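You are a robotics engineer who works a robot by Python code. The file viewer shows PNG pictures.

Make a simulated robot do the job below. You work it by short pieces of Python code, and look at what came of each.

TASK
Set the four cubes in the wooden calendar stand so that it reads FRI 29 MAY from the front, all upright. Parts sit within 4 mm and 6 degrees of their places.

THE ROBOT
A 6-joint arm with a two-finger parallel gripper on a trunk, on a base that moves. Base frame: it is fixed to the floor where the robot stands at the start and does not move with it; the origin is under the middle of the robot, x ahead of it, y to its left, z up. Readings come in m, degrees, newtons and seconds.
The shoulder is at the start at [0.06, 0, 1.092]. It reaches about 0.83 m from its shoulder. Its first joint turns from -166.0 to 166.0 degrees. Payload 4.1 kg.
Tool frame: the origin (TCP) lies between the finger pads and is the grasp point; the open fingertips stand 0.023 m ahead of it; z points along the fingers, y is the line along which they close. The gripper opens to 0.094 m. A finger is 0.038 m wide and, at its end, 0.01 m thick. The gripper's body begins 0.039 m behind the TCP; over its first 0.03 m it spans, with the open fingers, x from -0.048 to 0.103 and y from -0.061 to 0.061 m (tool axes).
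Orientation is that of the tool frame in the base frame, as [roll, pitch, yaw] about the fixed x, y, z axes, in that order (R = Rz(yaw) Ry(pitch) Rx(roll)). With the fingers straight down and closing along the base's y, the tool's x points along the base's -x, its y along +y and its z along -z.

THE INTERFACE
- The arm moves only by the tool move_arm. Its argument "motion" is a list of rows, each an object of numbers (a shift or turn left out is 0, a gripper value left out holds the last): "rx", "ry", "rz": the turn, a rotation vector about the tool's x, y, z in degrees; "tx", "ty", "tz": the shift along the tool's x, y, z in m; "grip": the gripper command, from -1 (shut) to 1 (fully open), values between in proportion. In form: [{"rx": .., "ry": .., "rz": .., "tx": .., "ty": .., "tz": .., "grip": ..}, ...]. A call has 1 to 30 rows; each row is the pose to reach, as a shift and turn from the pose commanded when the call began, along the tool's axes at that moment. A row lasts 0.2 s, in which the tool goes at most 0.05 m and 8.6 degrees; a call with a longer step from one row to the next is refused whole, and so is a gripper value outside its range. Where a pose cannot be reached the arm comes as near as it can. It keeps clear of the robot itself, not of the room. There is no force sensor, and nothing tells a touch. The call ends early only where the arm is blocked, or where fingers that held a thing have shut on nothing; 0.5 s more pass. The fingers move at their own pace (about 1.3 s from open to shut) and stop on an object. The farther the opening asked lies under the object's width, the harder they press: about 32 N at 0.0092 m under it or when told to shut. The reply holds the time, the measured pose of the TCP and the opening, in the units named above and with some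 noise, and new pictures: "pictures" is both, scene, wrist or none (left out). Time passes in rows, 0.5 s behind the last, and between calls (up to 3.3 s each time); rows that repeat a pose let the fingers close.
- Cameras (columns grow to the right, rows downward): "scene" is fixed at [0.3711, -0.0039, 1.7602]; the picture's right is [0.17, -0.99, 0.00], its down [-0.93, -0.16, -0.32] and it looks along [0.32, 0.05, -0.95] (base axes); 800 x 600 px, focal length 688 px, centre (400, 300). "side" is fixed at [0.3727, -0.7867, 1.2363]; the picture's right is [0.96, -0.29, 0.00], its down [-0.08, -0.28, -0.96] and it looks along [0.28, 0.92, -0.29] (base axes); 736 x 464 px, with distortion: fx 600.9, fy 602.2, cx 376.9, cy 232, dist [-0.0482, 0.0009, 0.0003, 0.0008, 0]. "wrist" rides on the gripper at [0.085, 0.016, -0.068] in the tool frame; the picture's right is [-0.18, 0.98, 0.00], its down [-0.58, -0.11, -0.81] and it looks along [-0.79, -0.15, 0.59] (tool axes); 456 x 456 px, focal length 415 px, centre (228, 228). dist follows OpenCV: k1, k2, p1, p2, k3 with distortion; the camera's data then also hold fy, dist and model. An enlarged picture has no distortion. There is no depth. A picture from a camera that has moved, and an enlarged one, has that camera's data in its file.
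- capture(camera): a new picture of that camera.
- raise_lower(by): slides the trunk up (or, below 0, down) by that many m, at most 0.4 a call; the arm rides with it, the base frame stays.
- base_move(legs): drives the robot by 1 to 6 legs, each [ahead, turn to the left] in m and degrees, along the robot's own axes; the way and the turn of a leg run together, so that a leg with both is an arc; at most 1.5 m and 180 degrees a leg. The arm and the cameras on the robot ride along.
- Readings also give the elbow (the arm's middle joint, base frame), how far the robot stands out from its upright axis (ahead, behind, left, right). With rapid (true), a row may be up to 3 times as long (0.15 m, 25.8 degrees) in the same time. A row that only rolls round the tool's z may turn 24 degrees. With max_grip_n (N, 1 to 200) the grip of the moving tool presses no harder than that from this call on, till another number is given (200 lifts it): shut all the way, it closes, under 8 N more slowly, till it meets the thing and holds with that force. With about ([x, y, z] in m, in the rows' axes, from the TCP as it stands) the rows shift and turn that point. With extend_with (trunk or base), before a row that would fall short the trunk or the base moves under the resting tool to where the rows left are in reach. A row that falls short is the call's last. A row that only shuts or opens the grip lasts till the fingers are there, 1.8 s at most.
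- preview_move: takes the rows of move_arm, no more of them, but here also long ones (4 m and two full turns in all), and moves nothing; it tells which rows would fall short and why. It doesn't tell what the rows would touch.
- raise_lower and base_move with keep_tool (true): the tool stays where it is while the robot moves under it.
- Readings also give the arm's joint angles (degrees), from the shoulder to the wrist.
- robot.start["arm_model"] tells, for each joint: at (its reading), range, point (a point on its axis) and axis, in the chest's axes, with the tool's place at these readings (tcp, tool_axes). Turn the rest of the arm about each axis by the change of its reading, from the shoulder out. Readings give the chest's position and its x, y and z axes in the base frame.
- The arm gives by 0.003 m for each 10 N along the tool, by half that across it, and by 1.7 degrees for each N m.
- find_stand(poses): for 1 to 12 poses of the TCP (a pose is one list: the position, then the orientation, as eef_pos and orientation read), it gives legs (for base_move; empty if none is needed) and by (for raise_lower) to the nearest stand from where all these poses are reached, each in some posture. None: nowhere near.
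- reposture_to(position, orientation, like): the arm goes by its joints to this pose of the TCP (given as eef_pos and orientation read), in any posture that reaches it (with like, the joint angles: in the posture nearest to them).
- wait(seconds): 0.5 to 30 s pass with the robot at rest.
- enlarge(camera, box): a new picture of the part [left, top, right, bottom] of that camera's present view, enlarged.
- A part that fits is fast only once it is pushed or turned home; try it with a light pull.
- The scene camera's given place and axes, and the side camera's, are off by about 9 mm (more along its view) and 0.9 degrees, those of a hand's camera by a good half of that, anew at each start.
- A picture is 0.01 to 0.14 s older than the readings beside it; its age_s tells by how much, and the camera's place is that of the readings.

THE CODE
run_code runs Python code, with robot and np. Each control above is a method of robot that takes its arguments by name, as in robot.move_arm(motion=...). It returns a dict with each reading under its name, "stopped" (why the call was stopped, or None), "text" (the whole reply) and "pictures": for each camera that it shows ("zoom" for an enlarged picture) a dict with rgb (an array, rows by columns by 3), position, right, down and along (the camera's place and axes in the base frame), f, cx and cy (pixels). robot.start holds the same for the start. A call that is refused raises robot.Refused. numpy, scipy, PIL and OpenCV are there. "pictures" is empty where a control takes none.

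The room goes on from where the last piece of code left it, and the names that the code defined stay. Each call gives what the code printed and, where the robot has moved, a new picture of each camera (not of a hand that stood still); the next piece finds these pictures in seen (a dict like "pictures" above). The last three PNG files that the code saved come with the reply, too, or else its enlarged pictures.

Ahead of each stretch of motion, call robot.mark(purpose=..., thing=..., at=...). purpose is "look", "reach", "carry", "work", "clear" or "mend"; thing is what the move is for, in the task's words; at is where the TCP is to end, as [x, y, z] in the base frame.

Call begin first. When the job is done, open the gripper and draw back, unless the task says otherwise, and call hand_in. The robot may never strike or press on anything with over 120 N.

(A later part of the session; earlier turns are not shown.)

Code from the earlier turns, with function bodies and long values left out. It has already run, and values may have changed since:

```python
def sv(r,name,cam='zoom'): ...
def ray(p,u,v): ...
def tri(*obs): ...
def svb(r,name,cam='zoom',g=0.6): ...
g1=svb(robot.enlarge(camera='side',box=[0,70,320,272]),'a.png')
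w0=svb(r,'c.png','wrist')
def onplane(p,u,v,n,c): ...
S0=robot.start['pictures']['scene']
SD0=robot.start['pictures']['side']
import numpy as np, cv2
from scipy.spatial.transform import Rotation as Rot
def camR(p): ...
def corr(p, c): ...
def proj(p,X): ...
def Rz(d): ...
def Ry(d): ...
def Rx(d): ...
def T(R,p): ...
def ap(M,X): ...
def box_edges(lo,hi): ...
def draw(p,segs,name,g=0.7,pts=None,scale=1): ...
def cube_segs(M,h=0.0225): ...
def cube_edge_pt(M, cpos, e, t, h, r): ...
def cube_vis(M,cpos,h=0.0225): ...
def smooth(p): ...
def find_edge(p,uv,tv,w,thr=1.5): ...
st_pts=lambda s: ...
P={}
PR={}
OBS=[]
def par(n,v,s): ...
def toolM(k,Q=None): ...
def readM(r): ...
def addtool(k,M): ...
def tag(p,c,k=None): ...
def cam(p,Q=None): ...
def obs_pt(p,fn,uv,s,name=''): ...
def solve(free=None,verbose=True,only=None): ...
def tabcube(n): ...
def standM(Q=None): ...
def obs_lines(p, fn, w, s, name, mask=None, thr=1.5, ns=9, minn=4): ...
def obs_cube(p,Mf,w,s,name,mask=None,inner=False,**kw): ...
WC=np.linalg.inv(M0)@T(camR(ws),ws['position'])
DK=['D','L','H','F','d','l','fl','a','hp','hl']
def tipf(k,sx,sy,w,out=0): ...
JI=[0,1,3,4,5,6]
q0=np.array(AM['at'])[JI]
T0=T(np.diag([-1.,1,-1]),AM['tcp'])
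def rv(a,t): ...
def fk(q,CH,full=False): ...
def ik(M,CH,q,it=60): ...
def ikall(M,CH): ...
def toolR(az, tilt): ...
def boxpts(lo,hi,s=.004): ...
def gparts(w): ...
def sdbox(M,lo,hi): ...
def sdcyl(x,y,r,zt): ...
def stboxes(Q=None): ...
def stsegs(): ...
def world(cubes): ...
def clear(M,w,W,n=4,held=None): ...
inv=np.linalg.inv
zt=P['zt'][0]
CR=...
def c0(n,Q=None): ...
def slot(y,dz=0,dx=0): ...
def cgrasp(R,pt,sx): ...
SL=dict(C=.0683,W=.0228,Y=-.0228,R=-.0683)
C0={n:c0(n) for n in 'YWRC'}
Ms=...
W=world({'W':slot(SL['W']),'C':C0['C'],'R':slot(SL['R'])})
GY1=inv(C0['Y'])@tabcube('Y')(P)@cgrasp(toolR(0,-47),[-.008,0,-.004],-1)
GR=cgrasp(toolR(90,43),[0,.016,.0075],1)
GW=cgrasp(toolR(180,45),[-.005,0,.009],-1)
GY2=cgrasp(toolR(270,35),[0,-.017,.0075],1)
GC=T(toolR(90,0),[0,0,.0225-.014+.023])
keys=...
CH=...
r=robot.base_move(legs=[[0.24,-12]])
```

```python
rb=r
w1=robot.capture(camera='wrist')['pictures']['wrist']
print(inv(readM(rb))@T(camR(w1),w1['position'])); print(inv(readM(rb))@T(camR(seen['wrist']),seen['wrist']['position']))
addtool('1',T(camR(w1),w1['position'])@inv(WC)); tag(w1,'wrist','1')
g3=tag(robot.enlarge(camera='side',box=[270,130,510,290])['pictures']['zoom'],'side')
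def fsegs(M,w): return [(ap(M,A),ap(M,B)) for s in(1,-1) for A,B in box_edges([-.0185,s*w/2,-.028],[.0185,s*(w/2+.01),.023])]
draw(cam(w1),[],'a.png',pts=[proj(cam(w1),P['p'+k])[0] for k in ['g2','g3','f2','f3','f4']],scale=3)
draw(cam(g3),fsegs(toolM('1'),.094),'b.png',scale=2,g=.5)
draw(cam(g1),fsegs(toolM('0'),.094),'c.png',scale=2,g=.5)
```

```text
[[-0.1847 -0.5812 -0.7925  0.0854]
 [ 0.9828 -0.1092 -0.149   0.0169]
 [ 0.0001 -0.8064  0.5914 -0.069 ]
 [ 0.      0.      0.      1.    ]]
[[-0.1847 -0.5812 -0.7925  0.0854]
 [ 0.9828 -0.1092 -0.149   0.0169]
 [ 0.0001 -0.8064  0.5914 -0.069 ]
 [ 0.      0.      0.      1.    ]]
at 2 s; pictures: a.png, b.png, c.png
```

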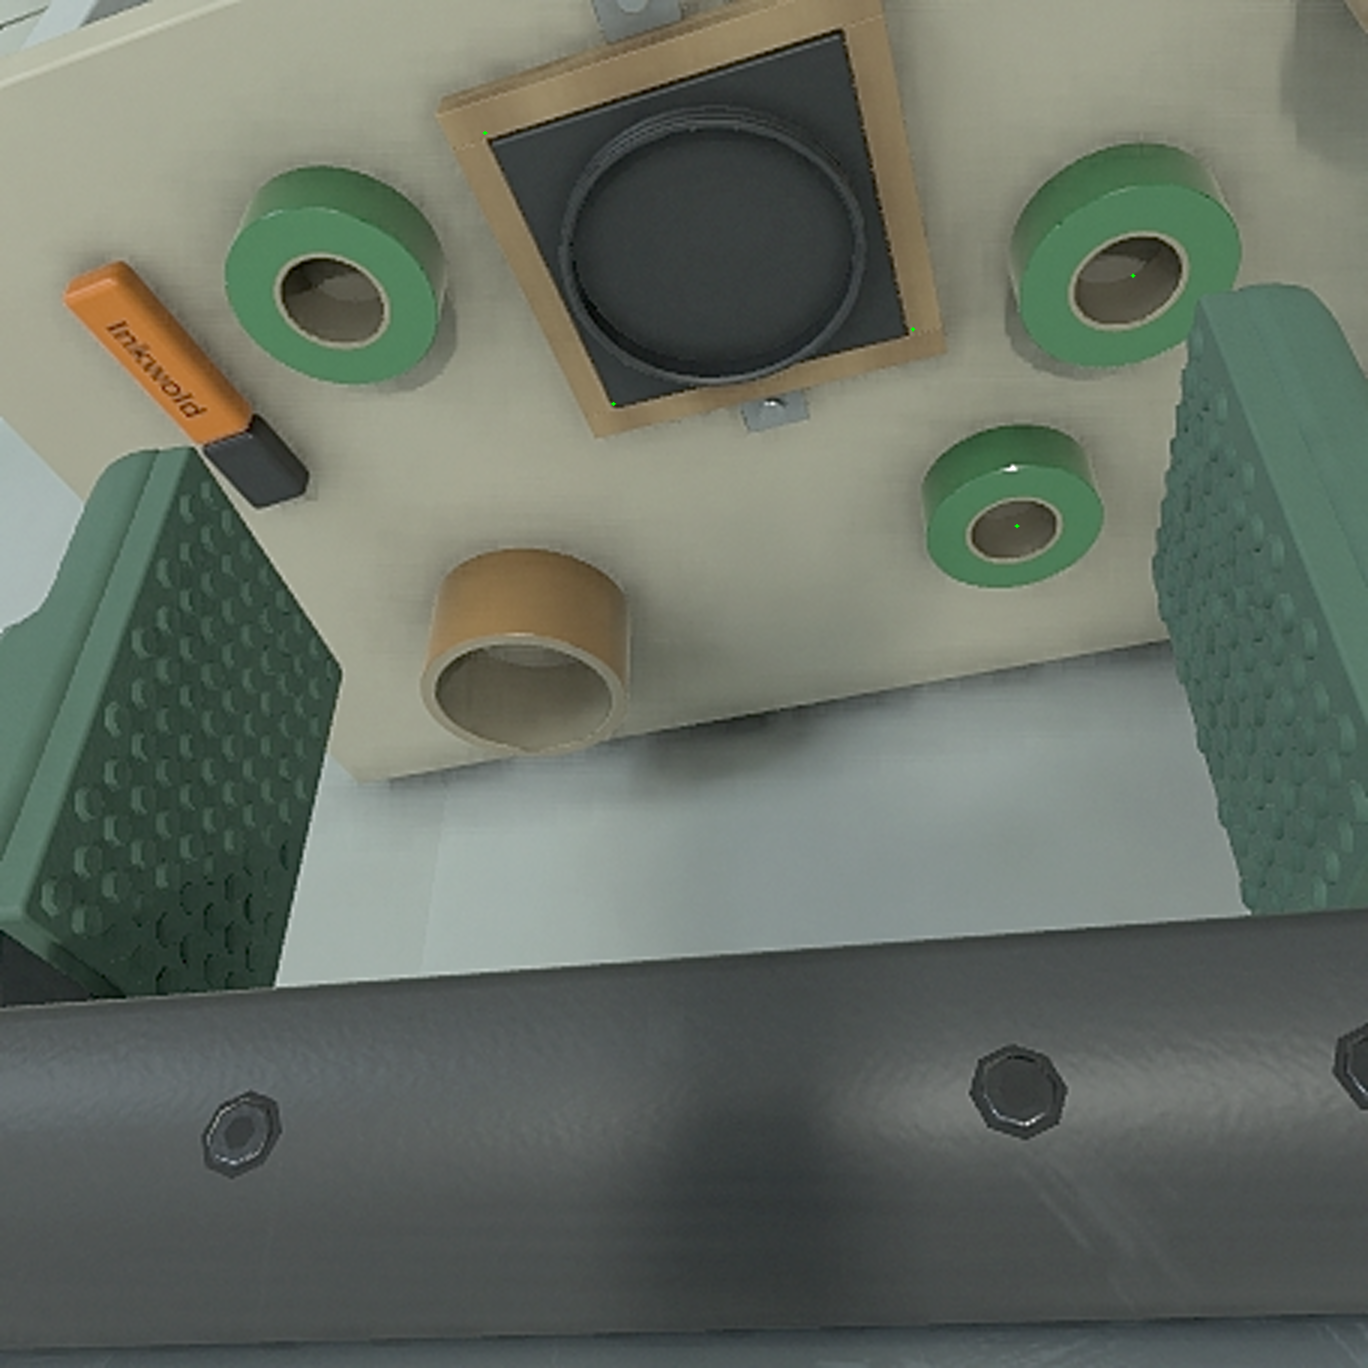

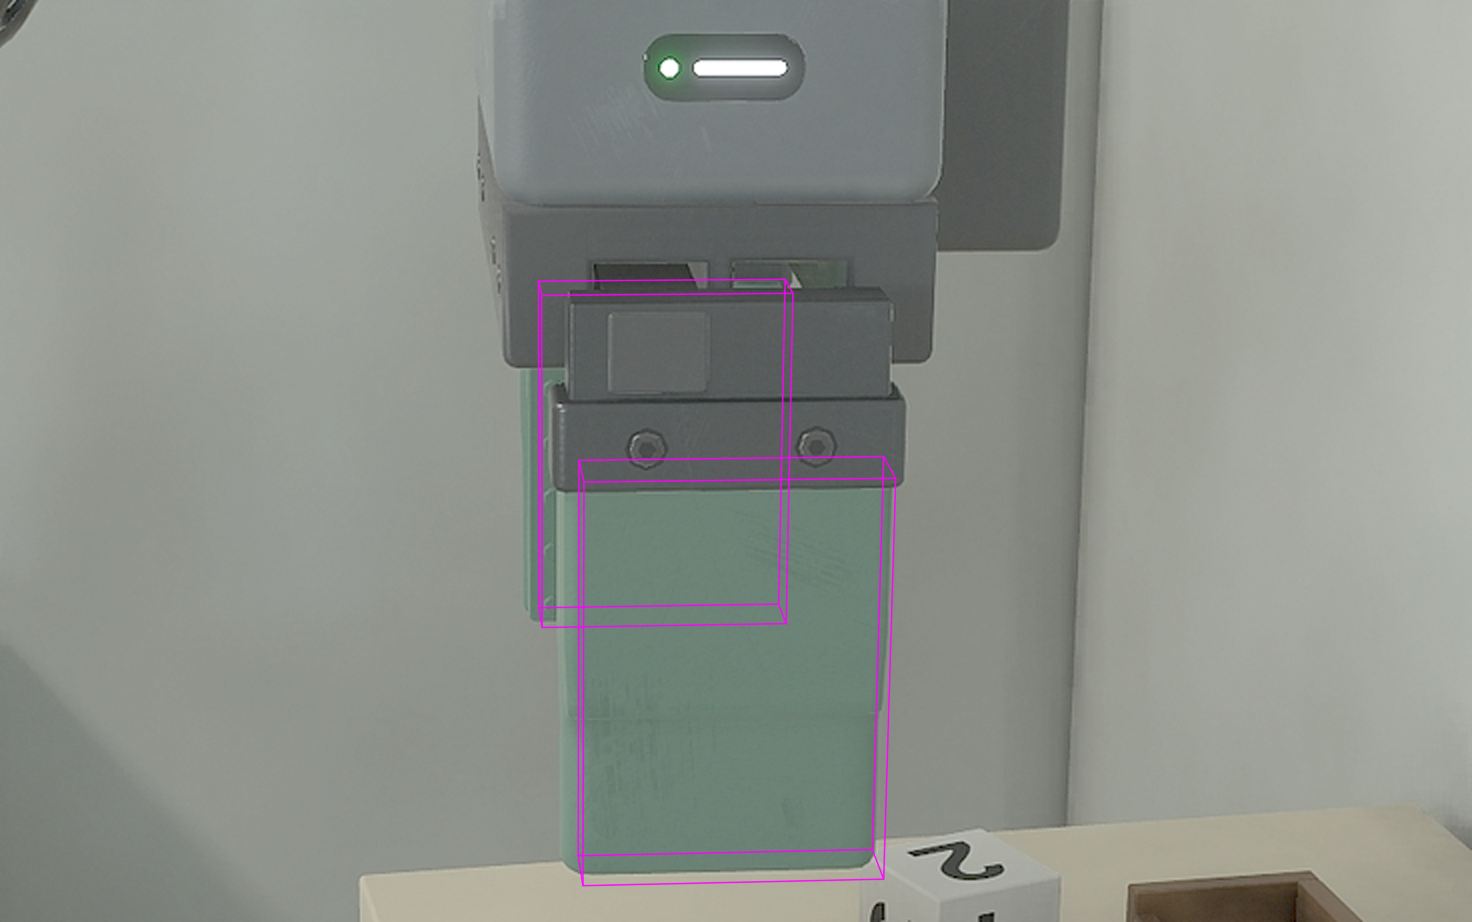

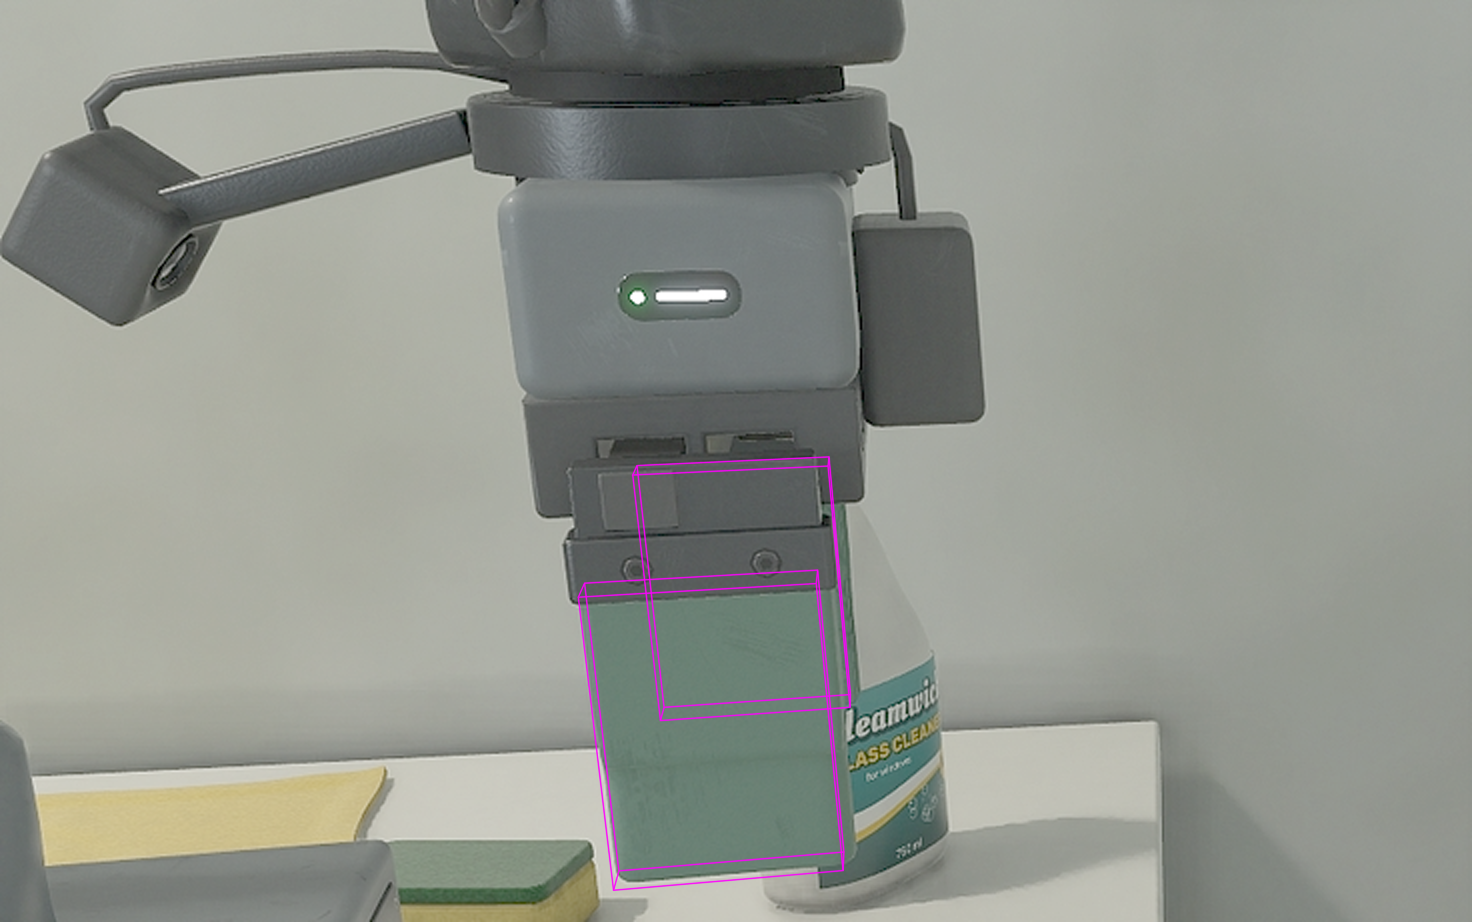

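```python
PR['n_0']=(np.zeros(6),np.array([.003,.003,.0007,.0012,.0012,.004]))
for k,u,v in [('g2',1128,281),('g3',1014.5,530),('f2',486,139),('f3',909,335),('f4',613,408),('f1',845,30)]: obs_pt(w1,lambda Q,k=k:Q['p'+k],[u/3,v/3],1.0,k)
OBS[:]=[o for o in OBS if o[0]!='tips']
par('fs',[.01,.0615,.0325],[.002,.001,.001]);par('led',[.0065,-.04,-.082],[.003,.005,.003])
for p,k,a,b,l,tp in [(g1,'0',(636,570),(765,563),(638,297),(733,876)),(g3,'1',(646,449),(816,446),(669,68),(720,871))]:
    obs_pt(p,lambda Q,k=k:ap(toolM(k,Q),[Q['fs']*[1,-1,-1],Q['fs']*[-1,-1,-1],Q['led']]),np.array([a,b,l])/2,.7,'fs'+k)
    obs_pt(p,lambda Q,k=k:ap(toolM(k,Q),[0,-.053,Q['tip'][1]]),np.array(tp)/2,np.array([4,1]),'ft'+k)
SG=solve()
def rep(ks=['scene','side','wrist','zt','h','stand','dim','tip','Y','W','R','C']):
    for k in ks: print(k,P[k],SG.get(k))
rep();print(P['n_0'])
src4='''
from scipy.interpolate import CubicSpline, PchipInterpolator
LOG=[]
def q_of(r): return np.array(r['joint angles'])[JI]
def gv(w): return float(np.clip(2*w/.094-1,-1,1))
def dist(A,B): return np.linalg.norm(A[:3,3]-B[:3,3]),np.degrees(Rot.from_matrix(A[:3,:3].T@B[:3,:3]).magnitude())
def lerp(A,B,t): return T(A[:3,:3]@Rot.from_rotvec(t*Rot.from_matrix(A[:3,:3].T@B[:3,:3]).as_rotvec()).as_matrix(),A[:3,3]+t*(B[:3,3]-A[:3,3]))
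def line(A,B,n=40): return [lerp(A,B,t) for t in np.linspace(0,1,n+1)]
def jline(qs,n=120):
    qs=np.array(qs,float);s=np.r_[0,np.cumsum(np.linalg.norm(np.diff(qs,axis=0),axis=1))];f=PchipInterpolator(s,qs)
    return [fk(f(t),CH) for t in np.linspace(0,s[-1],n)]
def sh(M,d): M=M.copy();M[:3,3]+=d;return M
def back(M,d): return sh(M,-d*M[:3,2])
def timed(path,v=.04,w=7.8,ramp=(.35,.7)):
    s=np.r_[0,np.cumsum([max(d[0]/v,d[1]/w,1e-9) for d in map(dist,path[:-1],path[1:])])];n=1
    while True:
        st=np.array([min((list(ramp)+[1]*n)[i],(list(ramp)+[1]*n)[n-1-i]) for i in range(n)])
        if st.sum()>=s[-1]: break
        n+=1
    out=[]
    for x in np.cumsum(st)*s[-1]/st.sum():
        i=min(np.searchsorted(s,x),len(s)-1);out.append(lerp(path[i-1],path[i],min(1,(x-s[i-1])/(s[i]-s[i-1]))))
    return out
def mkrows(A,poses,grips=None):
    rows=[]
    for i,M in enumerate(poses):
        D=inv(A)@M;r=Rot.from_matrix(D[:3,:3]).as_rotvec(degrees=True)
        row=dict(zip(['rx','ry','rz','tx','ty','tz'],map(float,np.r_[r,D[:3,3]])))
        if grips and grips.get(i) is not None: row['grip']=grips[i]
        rows.append(row)
    return rows
def go(poses,grips=None,**kw):
    global CMD,last
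    grips=grips or {}
    for s in range(0,len(poses),30):
        ch=poses[s:s+30];last=robot.move_arm(motion=mkrows(CMD,ch,{i-s:g for i,g in grips.items()}),**kw);CMD=ch[-1];LOG.append((CMD,last))
        E=readM(last);print('t',last['clock'],'err mm',((E[:3,3]-CMD[:3,3])*1e3).round(1),'deg',Rot.from_matrix(E[:3,:3]@CMD[:3,:3].T).as_rotvec(degrees=True).round(2),'w',last['width'],'q',q_of(last),'ch',last['chest position'])
        if last['stopped']: print(last['text']); raise RuntimeError('stopped')
    return last
def pathclear(poses,w,W,held=None): return min((clear(M,w,W,1,held)[0],i) for i,M in enumerate(poses))
def qtrack(poses,q):
    out=[]
    for M in poses: q,e=ik(M,CH,q);out.append(np.r_[q,e*1e3])
    return np.array(out).round(0).astype(int)
'''
open('lib4.py','w').write(src4); exec(src4)
CH=T(Rz(-12.12),[.2322,-.0248,1.0925]); CMD=CH@T0; last=rb
print(CMD,toolM('1'))
C0={n:c0(n) for n in 'YWRC'}
pre=sh(back(C0['Y']@GY1,.035),[0,0,.025])
qp,e=ik(pre,CH,[-27,52,101,-128,26,-29]);print(qp,e)
ps=timed(jline([q0,qp]));print(len(ps),pathclear(ps,.094,world(C0)))
print(np.c_[qtrack(ps,q0),[(M[:3,3]*1000).astype(int) for M in ps]])
print(robot.preview_move(motion=mkrows(CMD,ps))['text'])
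```

```text
cost 53.01543281214303 bad [('eWside', 1.6), ('eCscene', 1.5)]
scene [-0.0002 -0.0088 -0.0022  0.0048 -0.0179 -0.0031] [0.0033 0.003  0.0045 0.0024 0.0024 0.0038]
side [-0.0082  0.0009  0.0082 -0.0045 -0.0001 -0.0087] [0.0017 0.0007 0.0034 0.0008 0.0039 0.0014]
wrist [-0.0013 -0.0036 -0.0037  0.0102 -0.0053 -0.0006] [0.0007 0.0006 0.0012 0.0026 0.0043 0.0033]
zt [0.8012] [0.0021]
h [0.0224 0.0014] [0.0002 0.0002]
stand [ 0.8135  0.0248 -5.1872] [0.0031 0.0031 0.2414]
dim [0.031  0.0986 0.0355 0.0285 0.0233 0.0906 0.0085 0.0449 0.0284 0.0112] [0.0004 0.0007 0.0003 0.0003 0.0002 0.0007 0.0005 0.0004 0.0004 0.0005]
tip [0.0184 0.023  0.0003] [0.0003 0.0005 0.0004]
Y [  0.8929   0.0325 -13.8973] [0.0036 0.0033 0.3167]
W [ 0.7417  0.1346 11.2226] [0.003  0.0037 0.2968]
R [ 0.701   0.0246 15.2899] [0.0025 0.003  0.3028]
C [  0.627   -0.0668 -28.3543] [0.0019 0.0025 0.2779]
[ 0.0018 -0.0015  0.0001 -0.0002  0.0004  0.0006]
[[-0.9777  0.21    0.      0.5005]
 [ 0.21    0.9777  0.     -0.3448]
 [ 0.      0.     -1.      1.0974]
 [ 0.      0.      0.      1.    ]] [[-0.9775  0.211  -0.0011  0.5024]
 [ 0.211   0.9775 -0.0005 -0.3447]
 [ 0.001  -0.0007 -1.      1.0967]
 [ 0.      0.      0.      1.    ]]
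[ -26.1467   45.1389  103.395  -119.6637   23.2205  -38.3286] 7.988016021229703e-08
26 ((8.3, 'fing', 'jar'), 19)
[[  42    5  114   -2   61  -43    0  503 -346 1094]
 [  40    6  114   -6   60  -43    0  511 -348 1087]
 [  37    8  113  -11   58  -43    0  523 -351 1079]
 [  34   10  113  -17   56  -43    0  537 -353 1072]
 [  31   12  112  -22   55  -43    0  553 -355 1065]
 [  28   13  112  -27   53  -42    0  571 -355 1059]
 [  25   15  111  -33   51  -42    0  590 -353 1054]
 [  22   17  111  -38   50  -42    0  610 -350 1048]
 [  19   19  110  -43   48  -42    0  631 -344 1043]
 [  16   20  110  -48   46  -41    0  653 -336 1037]
 [  13   22  109  -53   45  -41    0  676 -326 1031]
 [  10   24  109  -58   43  -41    0  698 -313 1025]
 [   7   26  109  -63   42  -41    0  721 -297 1019]
 [   4   27  108  -67   40  -41    0  742 -279 1012]
 [   1   29  108  -72   38  -40    0  763 -259 1005]
 [  -1   31  107  -77   37  -40    0  783 -236  997]
 [  -4   32  107  -82   35  -40    0  800 -211  989]
 [  -7   34  106  -87   34  -40    0  816 -184  979]
 [ -10   35  106  -91   32  -40    0  830 -155  970]
 [ -12   37  106  -96   31  -39    0  841 -124  959]
 [ -15   39  105 -101   29  -39    0  850  -92  948]
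 [ -18   40  105 -105   28  -39    0  856  -60  937]
 [ -21   42  104 -110   26  -39    0  859  -26  924]
 [ -23   43  104 -115   25  -39    0  859    6  912]
 [ -25   45  104 -118   24  -38    0  857   29  902]
 [ -26   45  103 -120   23  -38    0  856   41  898]]
every row is in reach
at 2 s; pictures: scene, wrist, side
```

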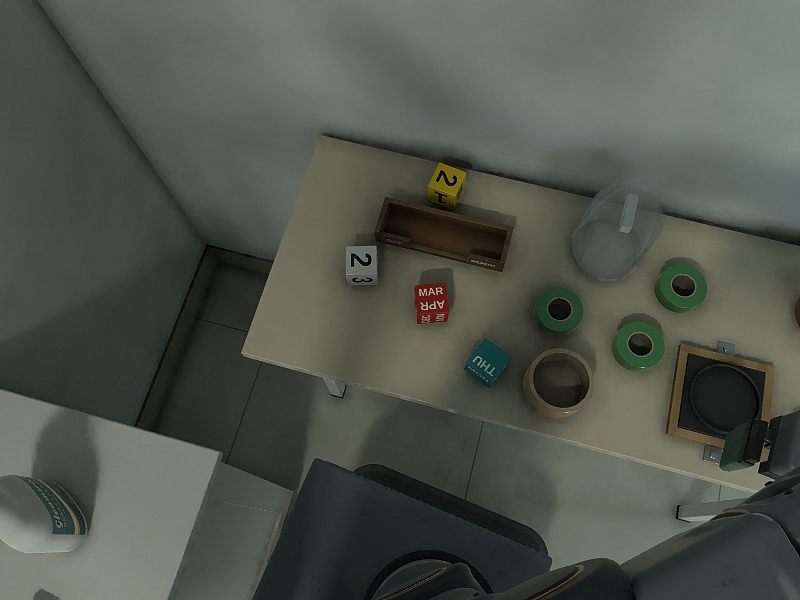

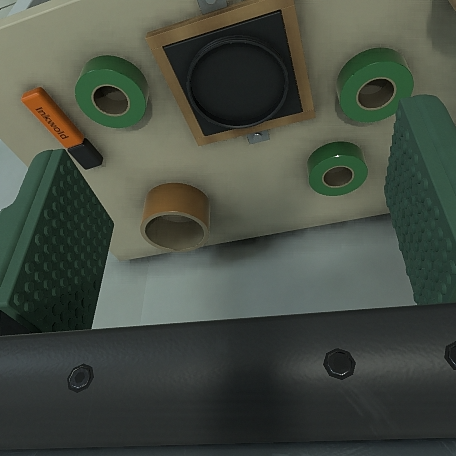

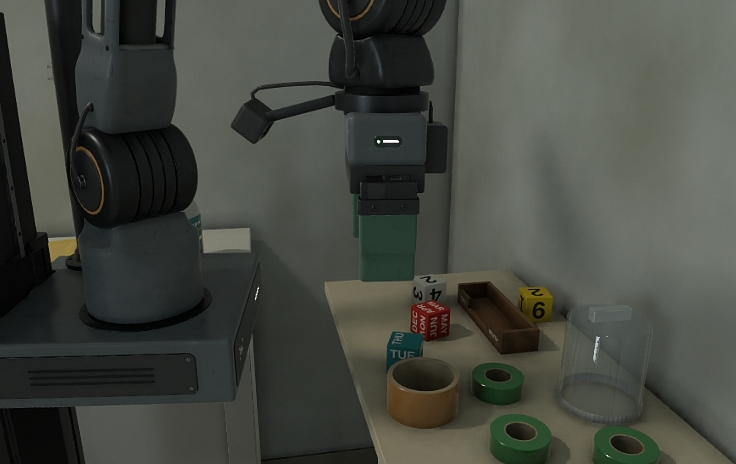

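```python
from math import comb
def bez(c,t): n=len(c)-1; return sum(comb(n,i)*t**i*(1-t)**(n-i)*np.array(c[i],float) for i in range(n+1))
def azt(M):
    y=M[:3,1]; az=np.degrees(np.arctan2(y[0],-y[1]))%360; z=Rz(-az)@M[:3,2]; return az,np.degrees(np.arctan2(-z[0],-z[2]))
def arc(A,B,ctrl=(),ea=(0,1),et=(0,1),n=120):
    a0,t0=azt(A);a1,t1=azt(B);out=[]
    dA=Rot.from_matrix(toolR(a0,t0).T@A[:3,:3]).as_rotvec();dB=Rot.from_matrix(toolR(a1,t1).T@B[:3,:3]).as_rotvec()
    for t in np.linspace(0,1,n):
        out.append(T(toolR(a0+(a1-a0)*bez(ea,t),t0+(t1-t0)*bez(et,t))@Rot.from_rotvec(dA+(dB-dA)*t).as_matrix(),bez([A[:3,3],*ctrl,B[:3,3]],t)))
    return out
CMD[:3,3]=[.5011,-.3447,1.0974]
ps=timed(arc(CMD,pre,[[.72,-.06,1.0]]));print(azt(CMD),azt(pre),len(ps),pathclear(ps,.094,world(C0)),pathclear(ps,.094,{k:v for k,v in world(C0).items() if 'jar' in k}))
print(np.c_[qtrack(ps,q0),[(M[:3,3]*1000).astype(int) for M in ps]])
print(robot.preview_move(motion=mkrows(CMD,ps[:30]))['text'])
```

```text
(np.float64(167.88000000000002), np.float64(-0.0)) (np.float64(346.10268725004164), np.float64(-47.0)) 26 ((32.2, 'fing', 'back'), 25) ((85.6, 'fing', 'jar'), 13)
[[  42    4  115   -1   62  -44    0  507 -336 1094]
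 [  38    4  116   -2   62  -45    0  520 -320 1088]
 [  33    4  117   -3   61  -46    0  537 -297 1080]
 [  28    5  118   -5   61  -48    0  555 -275 1072]
 [  22    6  118   -7   61  -49    0  572 -254 1064]
 [  17    8  118   -9   61  -50    0  589 -233 1056]
 [  12   10  117  -11   60  -51    0  605 -213 1048]
 [   7   12  116  -14   60  -52    0  622 -193 1040]
 [   3   14  115  -16   59  -53    0  638 -174 1031]
 [  -1   16  114  -19   59  -54    0  653 -156 1023]
 [  -5   18  113  -22   58  -56    0  669 -139 1015]
 [  -9   21  112  -25   57  -57    0  684 -122 1007]
 [ -12   23  111  -28   56  -59    0  699 -105  998]
 [ -15   25  109  -32   54  -61    0  714  -90  990]
 [ -18   27  108  -35   52  -62    0  728  -75  982]
 [ -20   29  107  -40   50  -63    0  742  -60  973]
 [ -22   31  107  -44   48  -64    0  756  -46  965]
 [ -24   33  106  -49   45  -65    0  769  -33  957]
 [ -25   35  106  -55   42  -65    0  782  -20  948]
 [ -26   36  105  -61   39  -65    0  795   -9  940]
 [ -27   38  105  -69   35  -63    0  808    2  932]
 [ -27   40  105  -78   32  -60    0  820   12  923]
 [ -27   41  105  -89   28  -55    0  832   22  915]
 [ -27   43  104 -103   26  -48    0  844   32  906]
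 [ -26   44  104 -114   24  -42    0  852   38  901]
 [ -26   45  103 -120   23  -38    0  856   41  898]]
every row is in reach
at 2 s; pictures: scene, wrist, side
```

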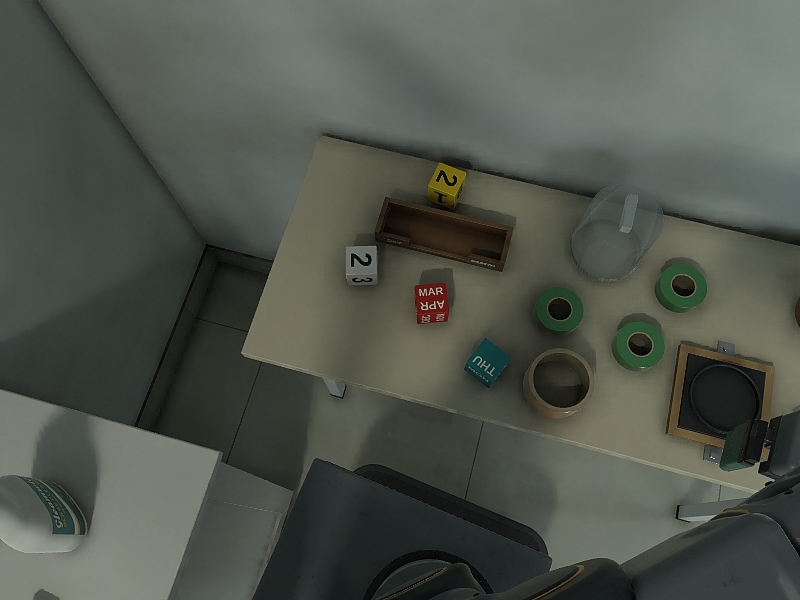

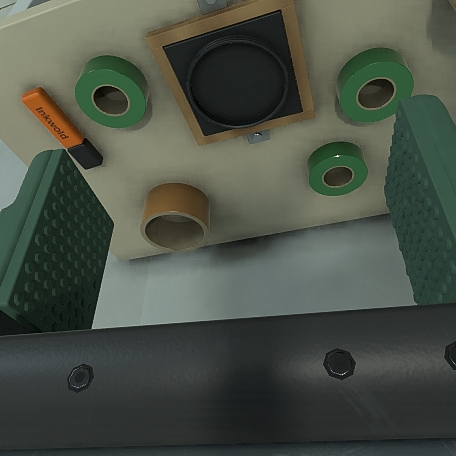

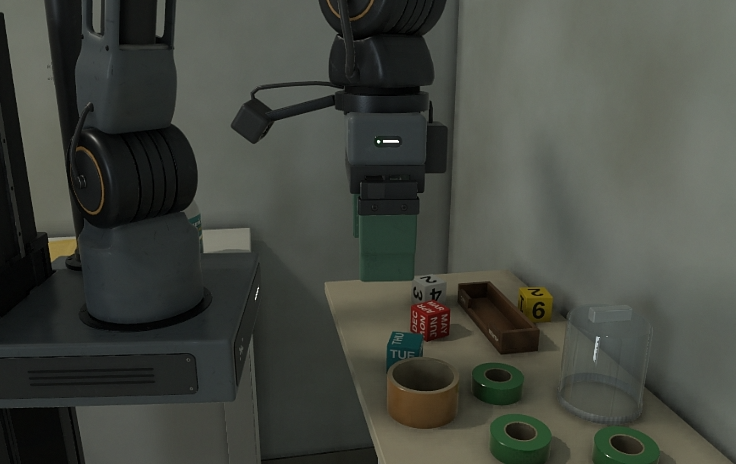

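```python
robot.mark(purpose='reach',thing='yellow number cube (9)',at=(C0['Y']@GY1)[:3,3].round(3).tolist())
go(ps,{15:gv(.072)})
WCS=[]
def wshot(k):
    p=robot.capture(camera='wrist')['pictures']['wrist']; Mc=T(camR(p),p['position']); D=inv(readM(last))@Mc; WCS.append(D)
    print('cam in tool',D[:3,3],Rot.from_matrix(WC[:3,:3].T@D[:3,:3]).as_rotvec(degrees=True),'vs cmd',(inv(CMD)@Mc)[:3,3])
    addtool(k,Mc@inv(WC)); return tag(p,'wrist',k)
def zoomat(c,X,half):
    p=cam(S0 if c=='scene' else SD0);u,v=proj(p,X)[0];a=.75 if c=='scene' else .63
    return tag(robot.enlarge(camera=c,box=[int(u-half),int(v-half*a),int(u+half),int(v+half*a)])['pictures']['zoom'],c)
w2=wshot('2'); wd2=last['width']
def allsegs(cs): return stsegs()+sum([cube_segs(M) for M in cs],[])
draw(cam(w2),allsegs(C0.values()),'a.png',scale=3)
sd2=zoomat('side',CMD[:3,3]-[0,0,.01],110); draw(cam(sd2),fsegs(toolM('2'),wd2),'b.png',scale=2,g=.5)
```

```text
t 7.6 err mm [-1.7  0.1 -1.1] deg [ 0.05  0.19 -0.  ] w 0.0719 q [ -26.3   45.   103.6 -119.5   23.3  -38.4] ch [0.2325, -0.0244, 1.0927]
cam in tool [ 0.0855  0.0146 -0.0707] [ 0.1161 -0.0171  0.1618] vs cmd [ 0.0839  0.015  -0.0708]
at 8 s; pictures: scene, wrist, side, a.png, b.png
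```

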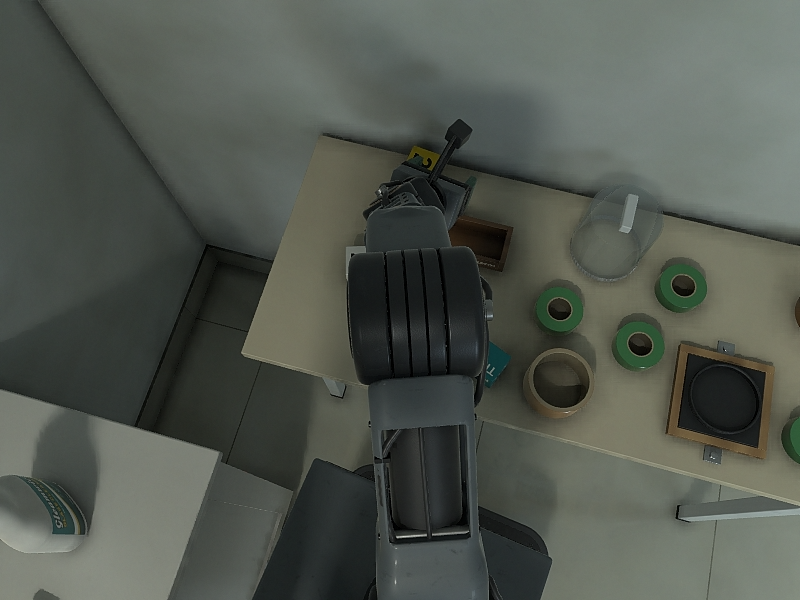

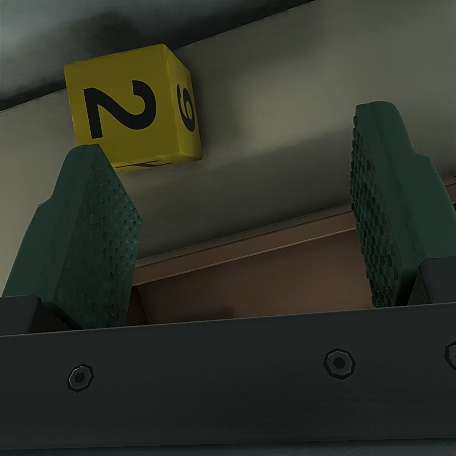

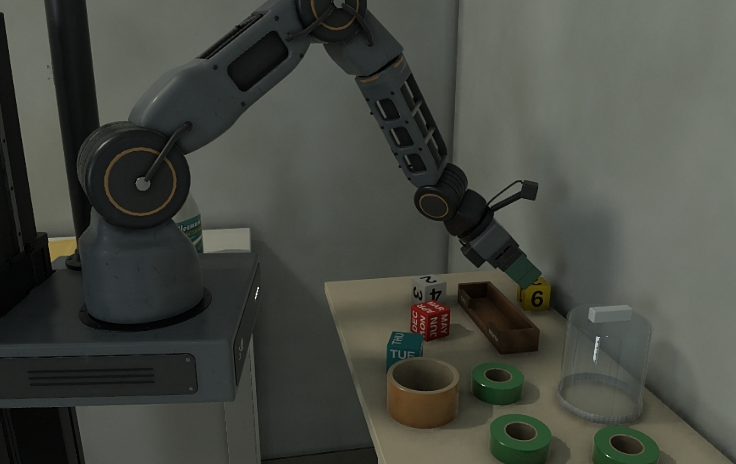

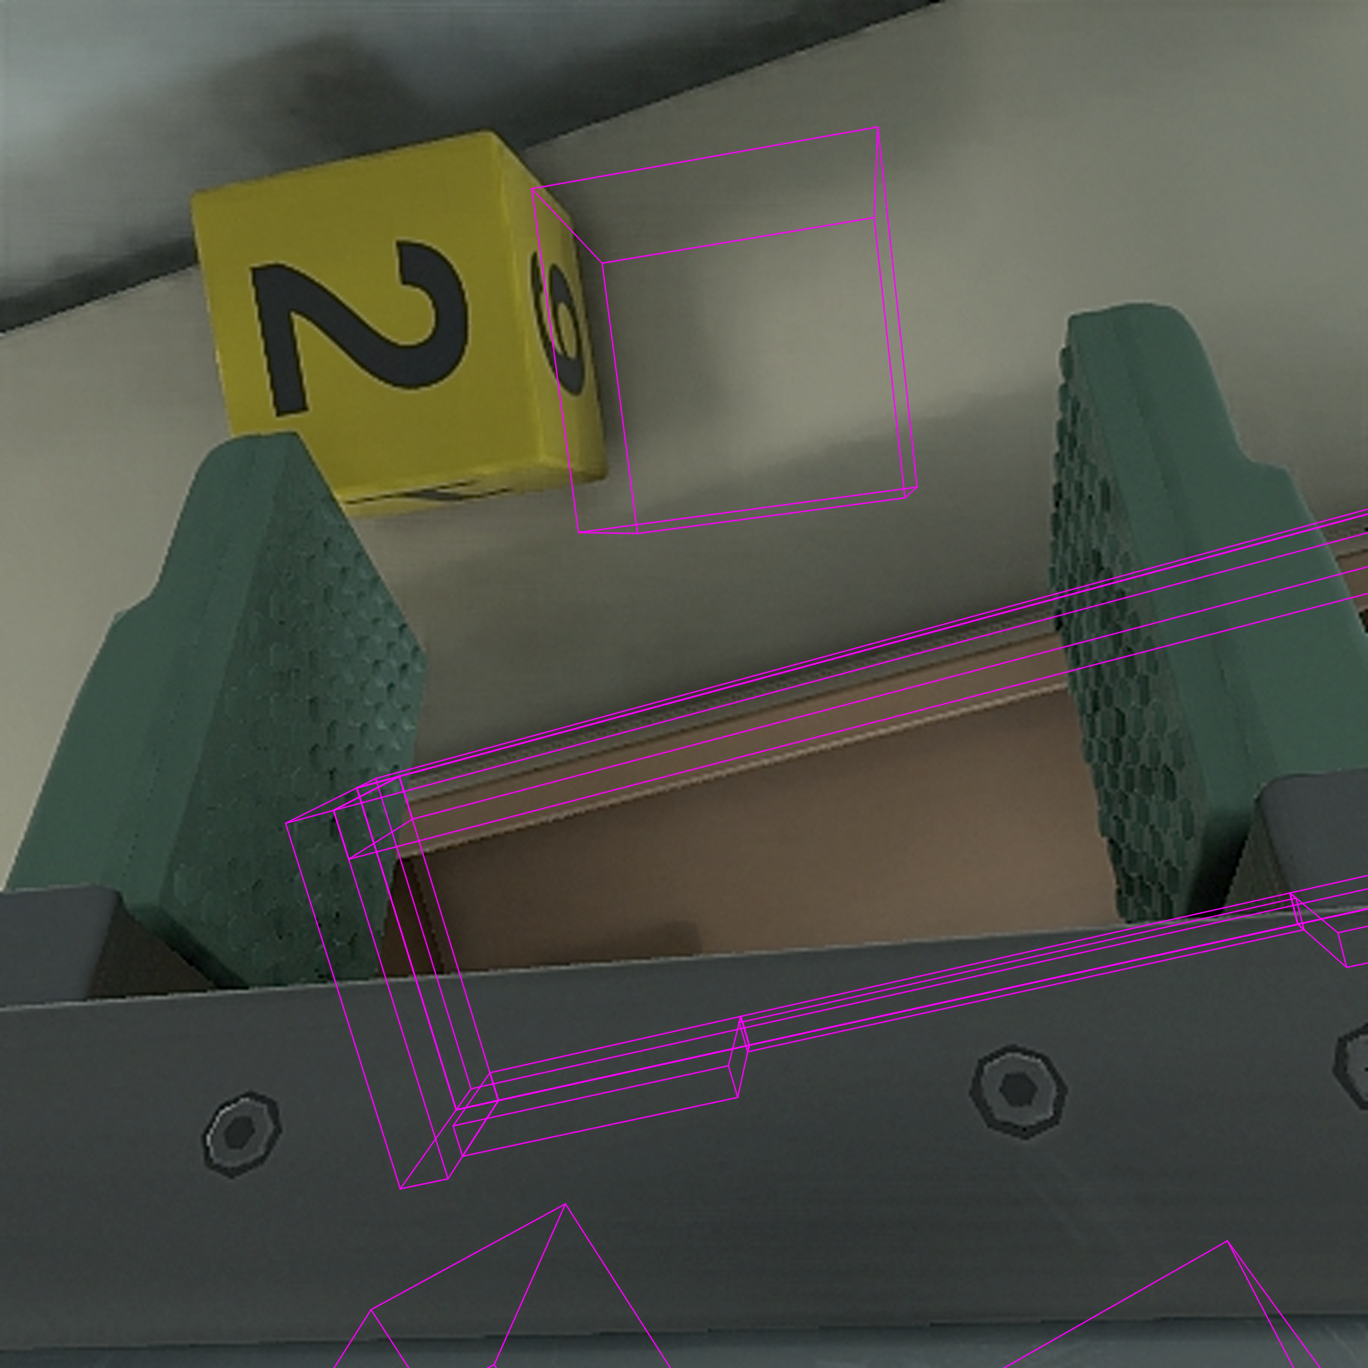

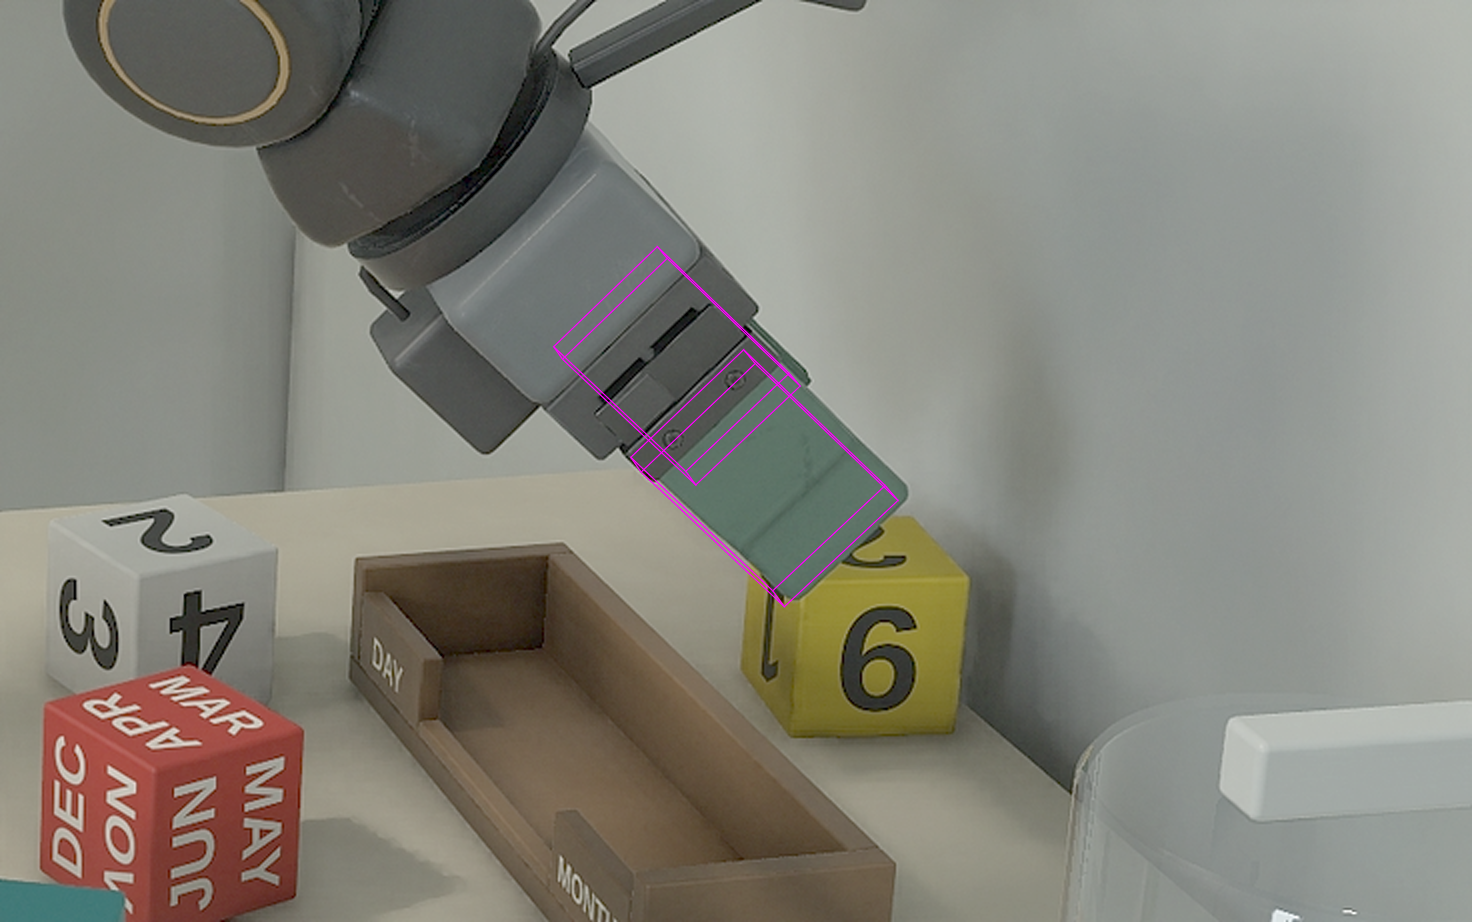

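```python
sc2=zoomat('scene',[.9,.06,.85],70); sd2y=zoomat('side',[.89,.05,.84],62)
par('Y2',[.912,.075,-12],[.1,.1,20])
obs_pt(w2,lambda Q:ap(tabcube('Y2')(Q),(Q['h'][0]-.0005)*np.array([[1,1,1],[1,-1,1],[-1,-1,-1]])),np.array([(192,193),(492,130),(607,477)])/3,3,'manY2')
solve(['Y2'])
def screws(p,k,w,sy,uv,name): obs_pt(p,lambda Q:ap(toolM(k,Q),[(Q['fs']+[0,(w-.0936)/2,0])*[1,sy,-1],(Q['fs']+[0,(w-.0936)/2,0])*[-1,sy,-1]]),np.array(uv),.7,name)
screws(sd2,'2',wd2,1,np.array([(735,379),(673,439)])/2,'fs2')
for sx,sy,u,v in [(1,-1,298,431),(-1,-1,428,659),(1,1,1070,315),(-1,1,1050,583)]: obs_pt(w2,tipf('2',sx,sy,wd2+.0004),[u/3,v/3],1.5,'tipw')
def wmask(k,w,held=None):
    m=np.zeros((456,456),np.uint8); c=cam(dict(w0,_k=k)); M=toolM(k)
    for s in(1,-1):
        for lo,hi in (([-.02,w/2-.001,-.04],[.02,w/2+.011,.024]),([-.021,w/2-.001,-.04],[.021,w/2+.016,.004])):
            X=np.array([a for e in box_edges(lo,hi) for a in e])*[1,s,1]; cv2.fillConvexPoly(m,cv2.convexHull(proj(c,ap(M,X)).astype(np.int32)),1)
    if held is not None: cv2.fillConvexPoly(m,cv2.convexHull(proj(c,[a for e in cube_segs(held) for a in e]).astype(np.int32)),1)
    cv2.fillConvexPoly(m,np.array([[0,334],[456,301],[456,456],[0,456]]),1); m=cv2.dilate(m,np.ones((7,7),np.uint8))
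    def f(uv,X,cc):
        u,v=proj(c,X)[0].astype(int); return 0<=u<456 and 0<=v<456 and not m[v,u]
    return f
obs_pt(w2,lambda Q:ap(standM(Q),st_pts(dict(zip(DK,Q['dim'])))['iBL']),np.array([398,860])/3,np.array([20,2]),'st2')
def line_obs(p,fn,uvs,s,name):
    uvs=np.array(uvs,float)
    def res(Q):
        a,b=proj(cam(p,Q),fn(Q));t=(b-a)/np.linalg.norm(b-a);return (t[0]*(uvs-a)[:,1]-t[1]*(uvs-a)[:,0])/s
    OBS.append((name,res))
def stl(e): return lambda Q:ap(standM(Q),eval(e,dict(zip(DK,Q['dim']))))
OBS.pop()
line_obs(w2,stl('[[d,.05,H-.0007],[d,-.05,H-.0007]]'),np.array([(410,857),(1060,690)])/3,1,'st2a')
line_obs(w2,stl('[[d,l,fl],[-d,l,fl]]'),np.array([(415,880),(442,965)])/3,1.5,'st2b')
for w in (5,3):
    gw=obs_cube(w2,tabcube('Y2'),w,.8,'eY2w',wmask('2',wd2)); SG=solve()
gs=obs_cube(sd2y,tabcube('Y2'),5,.8,'eY2s');SG=solve()
rep(['scene','side','wrist','zt','h','stand','dim','tip','Y','Y2','W','R','C','n_2'])
C0={n:c0(n) for n in 'WRC'};C0['Y']=tabcube('Y2')(P)@T(CR['Y'],[0,0,0])
draw(cam(w2),allsegs(C0.values()),'a.png',scale=2,pts=gw);draw(cam(sd2y),cube_segs(C0['Y']),'b.png',pts=gs);draw(cam(sc2),allsegs(C0.values()),'c.png')
```

```text
cost 40.44936234954526 bad [('eWside', 1.6), ('eCscene', 1.5)]
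cost 56.58978575012227 bad [('stiBR', 1.6), ('eWside', 1.6)]
cost 56.82027011421715 bad [('stiBR', 1.5), ('eWside', 1.6)]
cost 65.93981352501133 bad [('eWside', 1.6), ('eY2s', 1.7)]
scene [-0.0018 -0.0081 -0.0026  0.0037 -0.0189 -0.0074] [0.0022 0.0024 0.0024 0.0023 0.002  0.0018]
side [-0.0066  0.0013  0.0092 -0.0046 -0.0045 -0.0101] [0.0009 0.0007 0.0023 0.0008 0.0015 0.001 ]
wrist [-0.002  -0.0033 -0.0042  0.0117 -0.0004 -0.0021] [0.0005 0.0005 0.0007 0.0021 0.0027 0.0026]
zt [0.8001] [0.0007]
h [0.0224 0.0014] [0.0001 0.0002]
stand [ 0.8117  0.0276 -4.9355] [0.0006 0.0006 0.1216]
dim [0.0311 0.0986 0.0356 0.0285 0.0233 0.0906 0.0085 0.0449 0.0285 0.0112] [0.0003 0.0003 0.0002 0.0002 0.0002 0.0003 0.0005 0.0002 0.0003 0.0005]
tip [0.0183 0.0232 0.0005] [0.0002 0.0004 0.0003]
Y [  0.8912   0.0357 -13.6458] [0.0007 0.0007 0.2418]
Y2 [  0.9135   0.0775 -12.5887] [0.0007 0.0006 0.3435]
W [ 0.7395  0.1372 11.4755] [0.0008 0.0007 0.2157]
R [ 0.6992  0.027  15.5451] [0.0006 0.0006 0.2251]
C [  0.6256  -0.0649 -28.0756] [0.0006 0.0006 0.1807]
n_2 [ 0.0003 -0.0002  0.0003  0.0001  0.0005  0.0007] [0.0005 0.0005 0.0004 0.0012 0.0012 0.0011]
at 8 s; pictures: a.png, b.png, c.png
```

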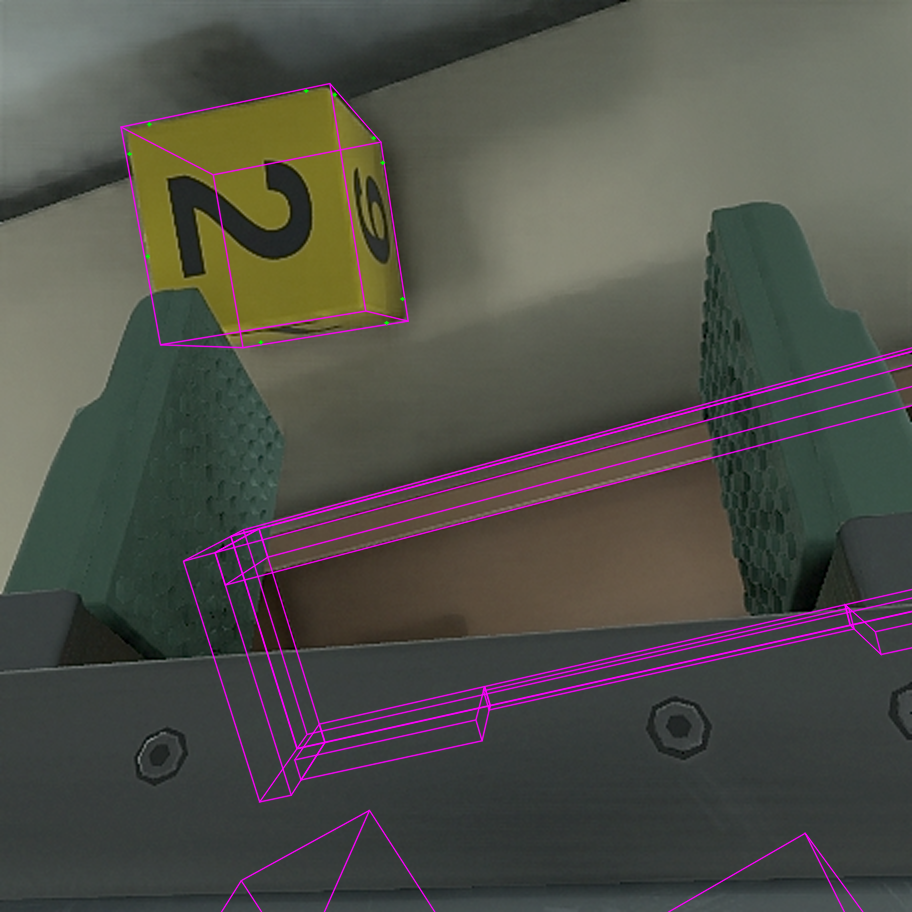

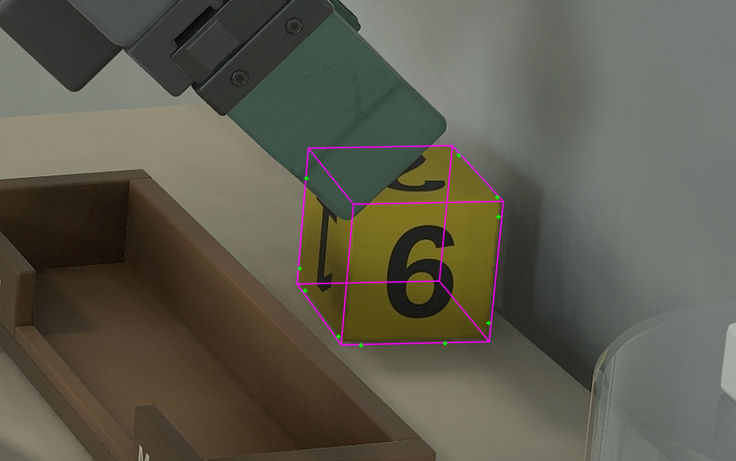

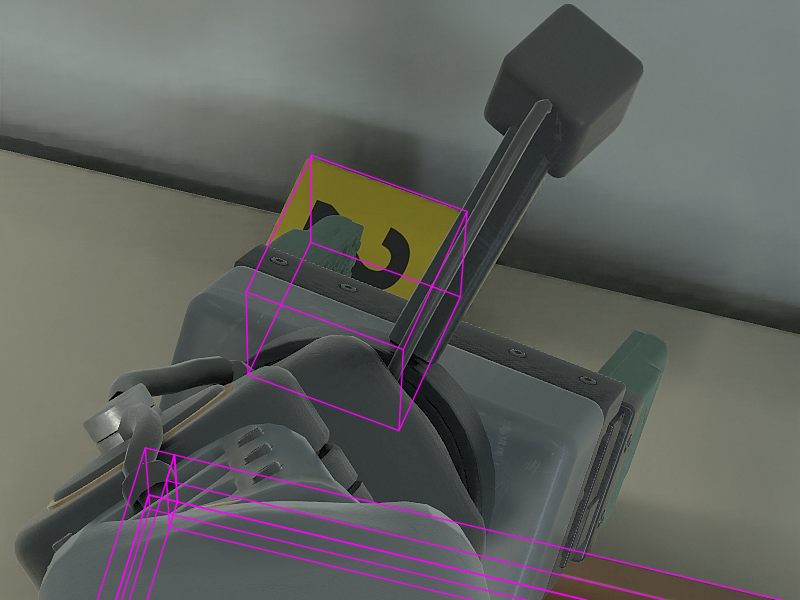

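```python
zt=P['zt'][0]
GY1=inv(C0['Y'])@tabcube('Y2')(P)@cgrasp(toolR(0,-48),[-.007,0,-.006],-1)
tg=C0['Y']@GY1
ps=timed(arc(CMD,tg,[back(tg,.06)[:3,3]+[0,0,.005],back(tg,.045)[:3,3]]),v=.018)
W=world({k:C0[k] for k in 'WRC'}); c1=pathclear(ps,.072,W); c2=pathclear(arc(CMD,tg,[back(tg,.06)[:3,3]+[0,0,.005],back(tg,.045)[:3,3]],n=30),.072,{'Y':sdbox(C0['Y'],[-.0225]*3,[.0225]*3)})
print(len(ps),c1,c2,clear(tg,.072,W,6))
if c1[0][0]>6 and c2[0][0]>6:
    robot.mark(purpose='reach',thing='yellow number cube (9)',at=tg[:3,3].round(3).tolist())
    go(ps); w3=wshot('3'); wd3=last['width']; draw(cam(w3),allsegs(C0.values()),'a.png',scale=2)
    sd3=zoomat('side',CMD[:3,3],75); draw(cam(sd3),fsegs(toolM('3'),wd3),'b.png',scale=2,g=.5)
```

```text
8 ((4.7, 'box', 'left'), 7) ((12.4, 'fing', 'Y'), 21) [(4.7, 'box', 'left'), (4.8, 'box', 'back'), (13.5, 'fing', 'wall'), (15.6, 'rail', 'back'), (16.4, 'fing', 'table'), (18.9, 'rail', 'left')]
at 8 s; pictures: none, as the robot has not moved
```

```python
GY1=inv(C0['Y'])@tabcube('Y2')(P)@cgrasp(toolR(0,-47),[-.009,0,-.002],-1)
tg=C0['Y']@GY1
path=arc(CMD,tg,[back(tg,.055)[:3,3]+[0,0,.005],back(tg,.04)[:3,3]]);ps=timed(path,v=.018)
c1=pathclear(ps,.072,W); c2=pathclear(path[::4],.072,{'Y':sdbox(C0['Y'],[-.0225]*3,[.0225]*3)})
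Ms=T(Rz(250),[.655,.19,zt+.0225])@T(Ry(90),[0,0,0])@T(CR['Y'],[0,0,0])
print(len(ps),c1,c2,clear(tg,.072,W,6),clear(Ms@GY1,.065,W))
if c1[0][0]>6 and c2[0][0]>6:
    robot.mark(purpose='reach',thing='yellow number cube (9)',at=tg[:3,3].round(3).tolist())
    go(ps); w3=wshot('3'); wd3=last['width']; draw(cam(w3),allsegs(C0.values()),'a.png',scale=2)
    sd3=zoomat('side',CMD[:3,3],75); draw(cam(sd3),fsegs(toolM('3'),wd3),'b.png',scale=2,g=.5)
```

```text
8 ((9.9, 'box', 'left'), 7) ((12.6, 'fing', 'Y'), 21) [(9.9, 'box', 'left'), (10.2, 'box', 'back'), (15.0, 'fing', 'wall'), (20.4, 'fing', 'table'), (20.5, 'rail', 'back'), (22.5, 'fing', 'back')] [(5.6, 'fing', 'table'), (10.5, 'cam', 'table'), (20.0, 'fing', 'W'), (32.0, 'rail', 'W')]
t 9.8 err mm [0.  0.  0.4] deg [-0.11  0.13 -0.06] w 0.0719 q [ -29.    58.1   87.2 -110.3   22.5  -47.2] ch [0.2325, -0.0243, 1.0927]
cam in tool [ 0.0853  0.0154 -0.0686] [ 0.0029 -0.0431 -0.0545] vs cmd [ 0.0858  0.0151 -0.0688]
at 10 s; pictures: scene, wrist, side, a.png, b.png
```

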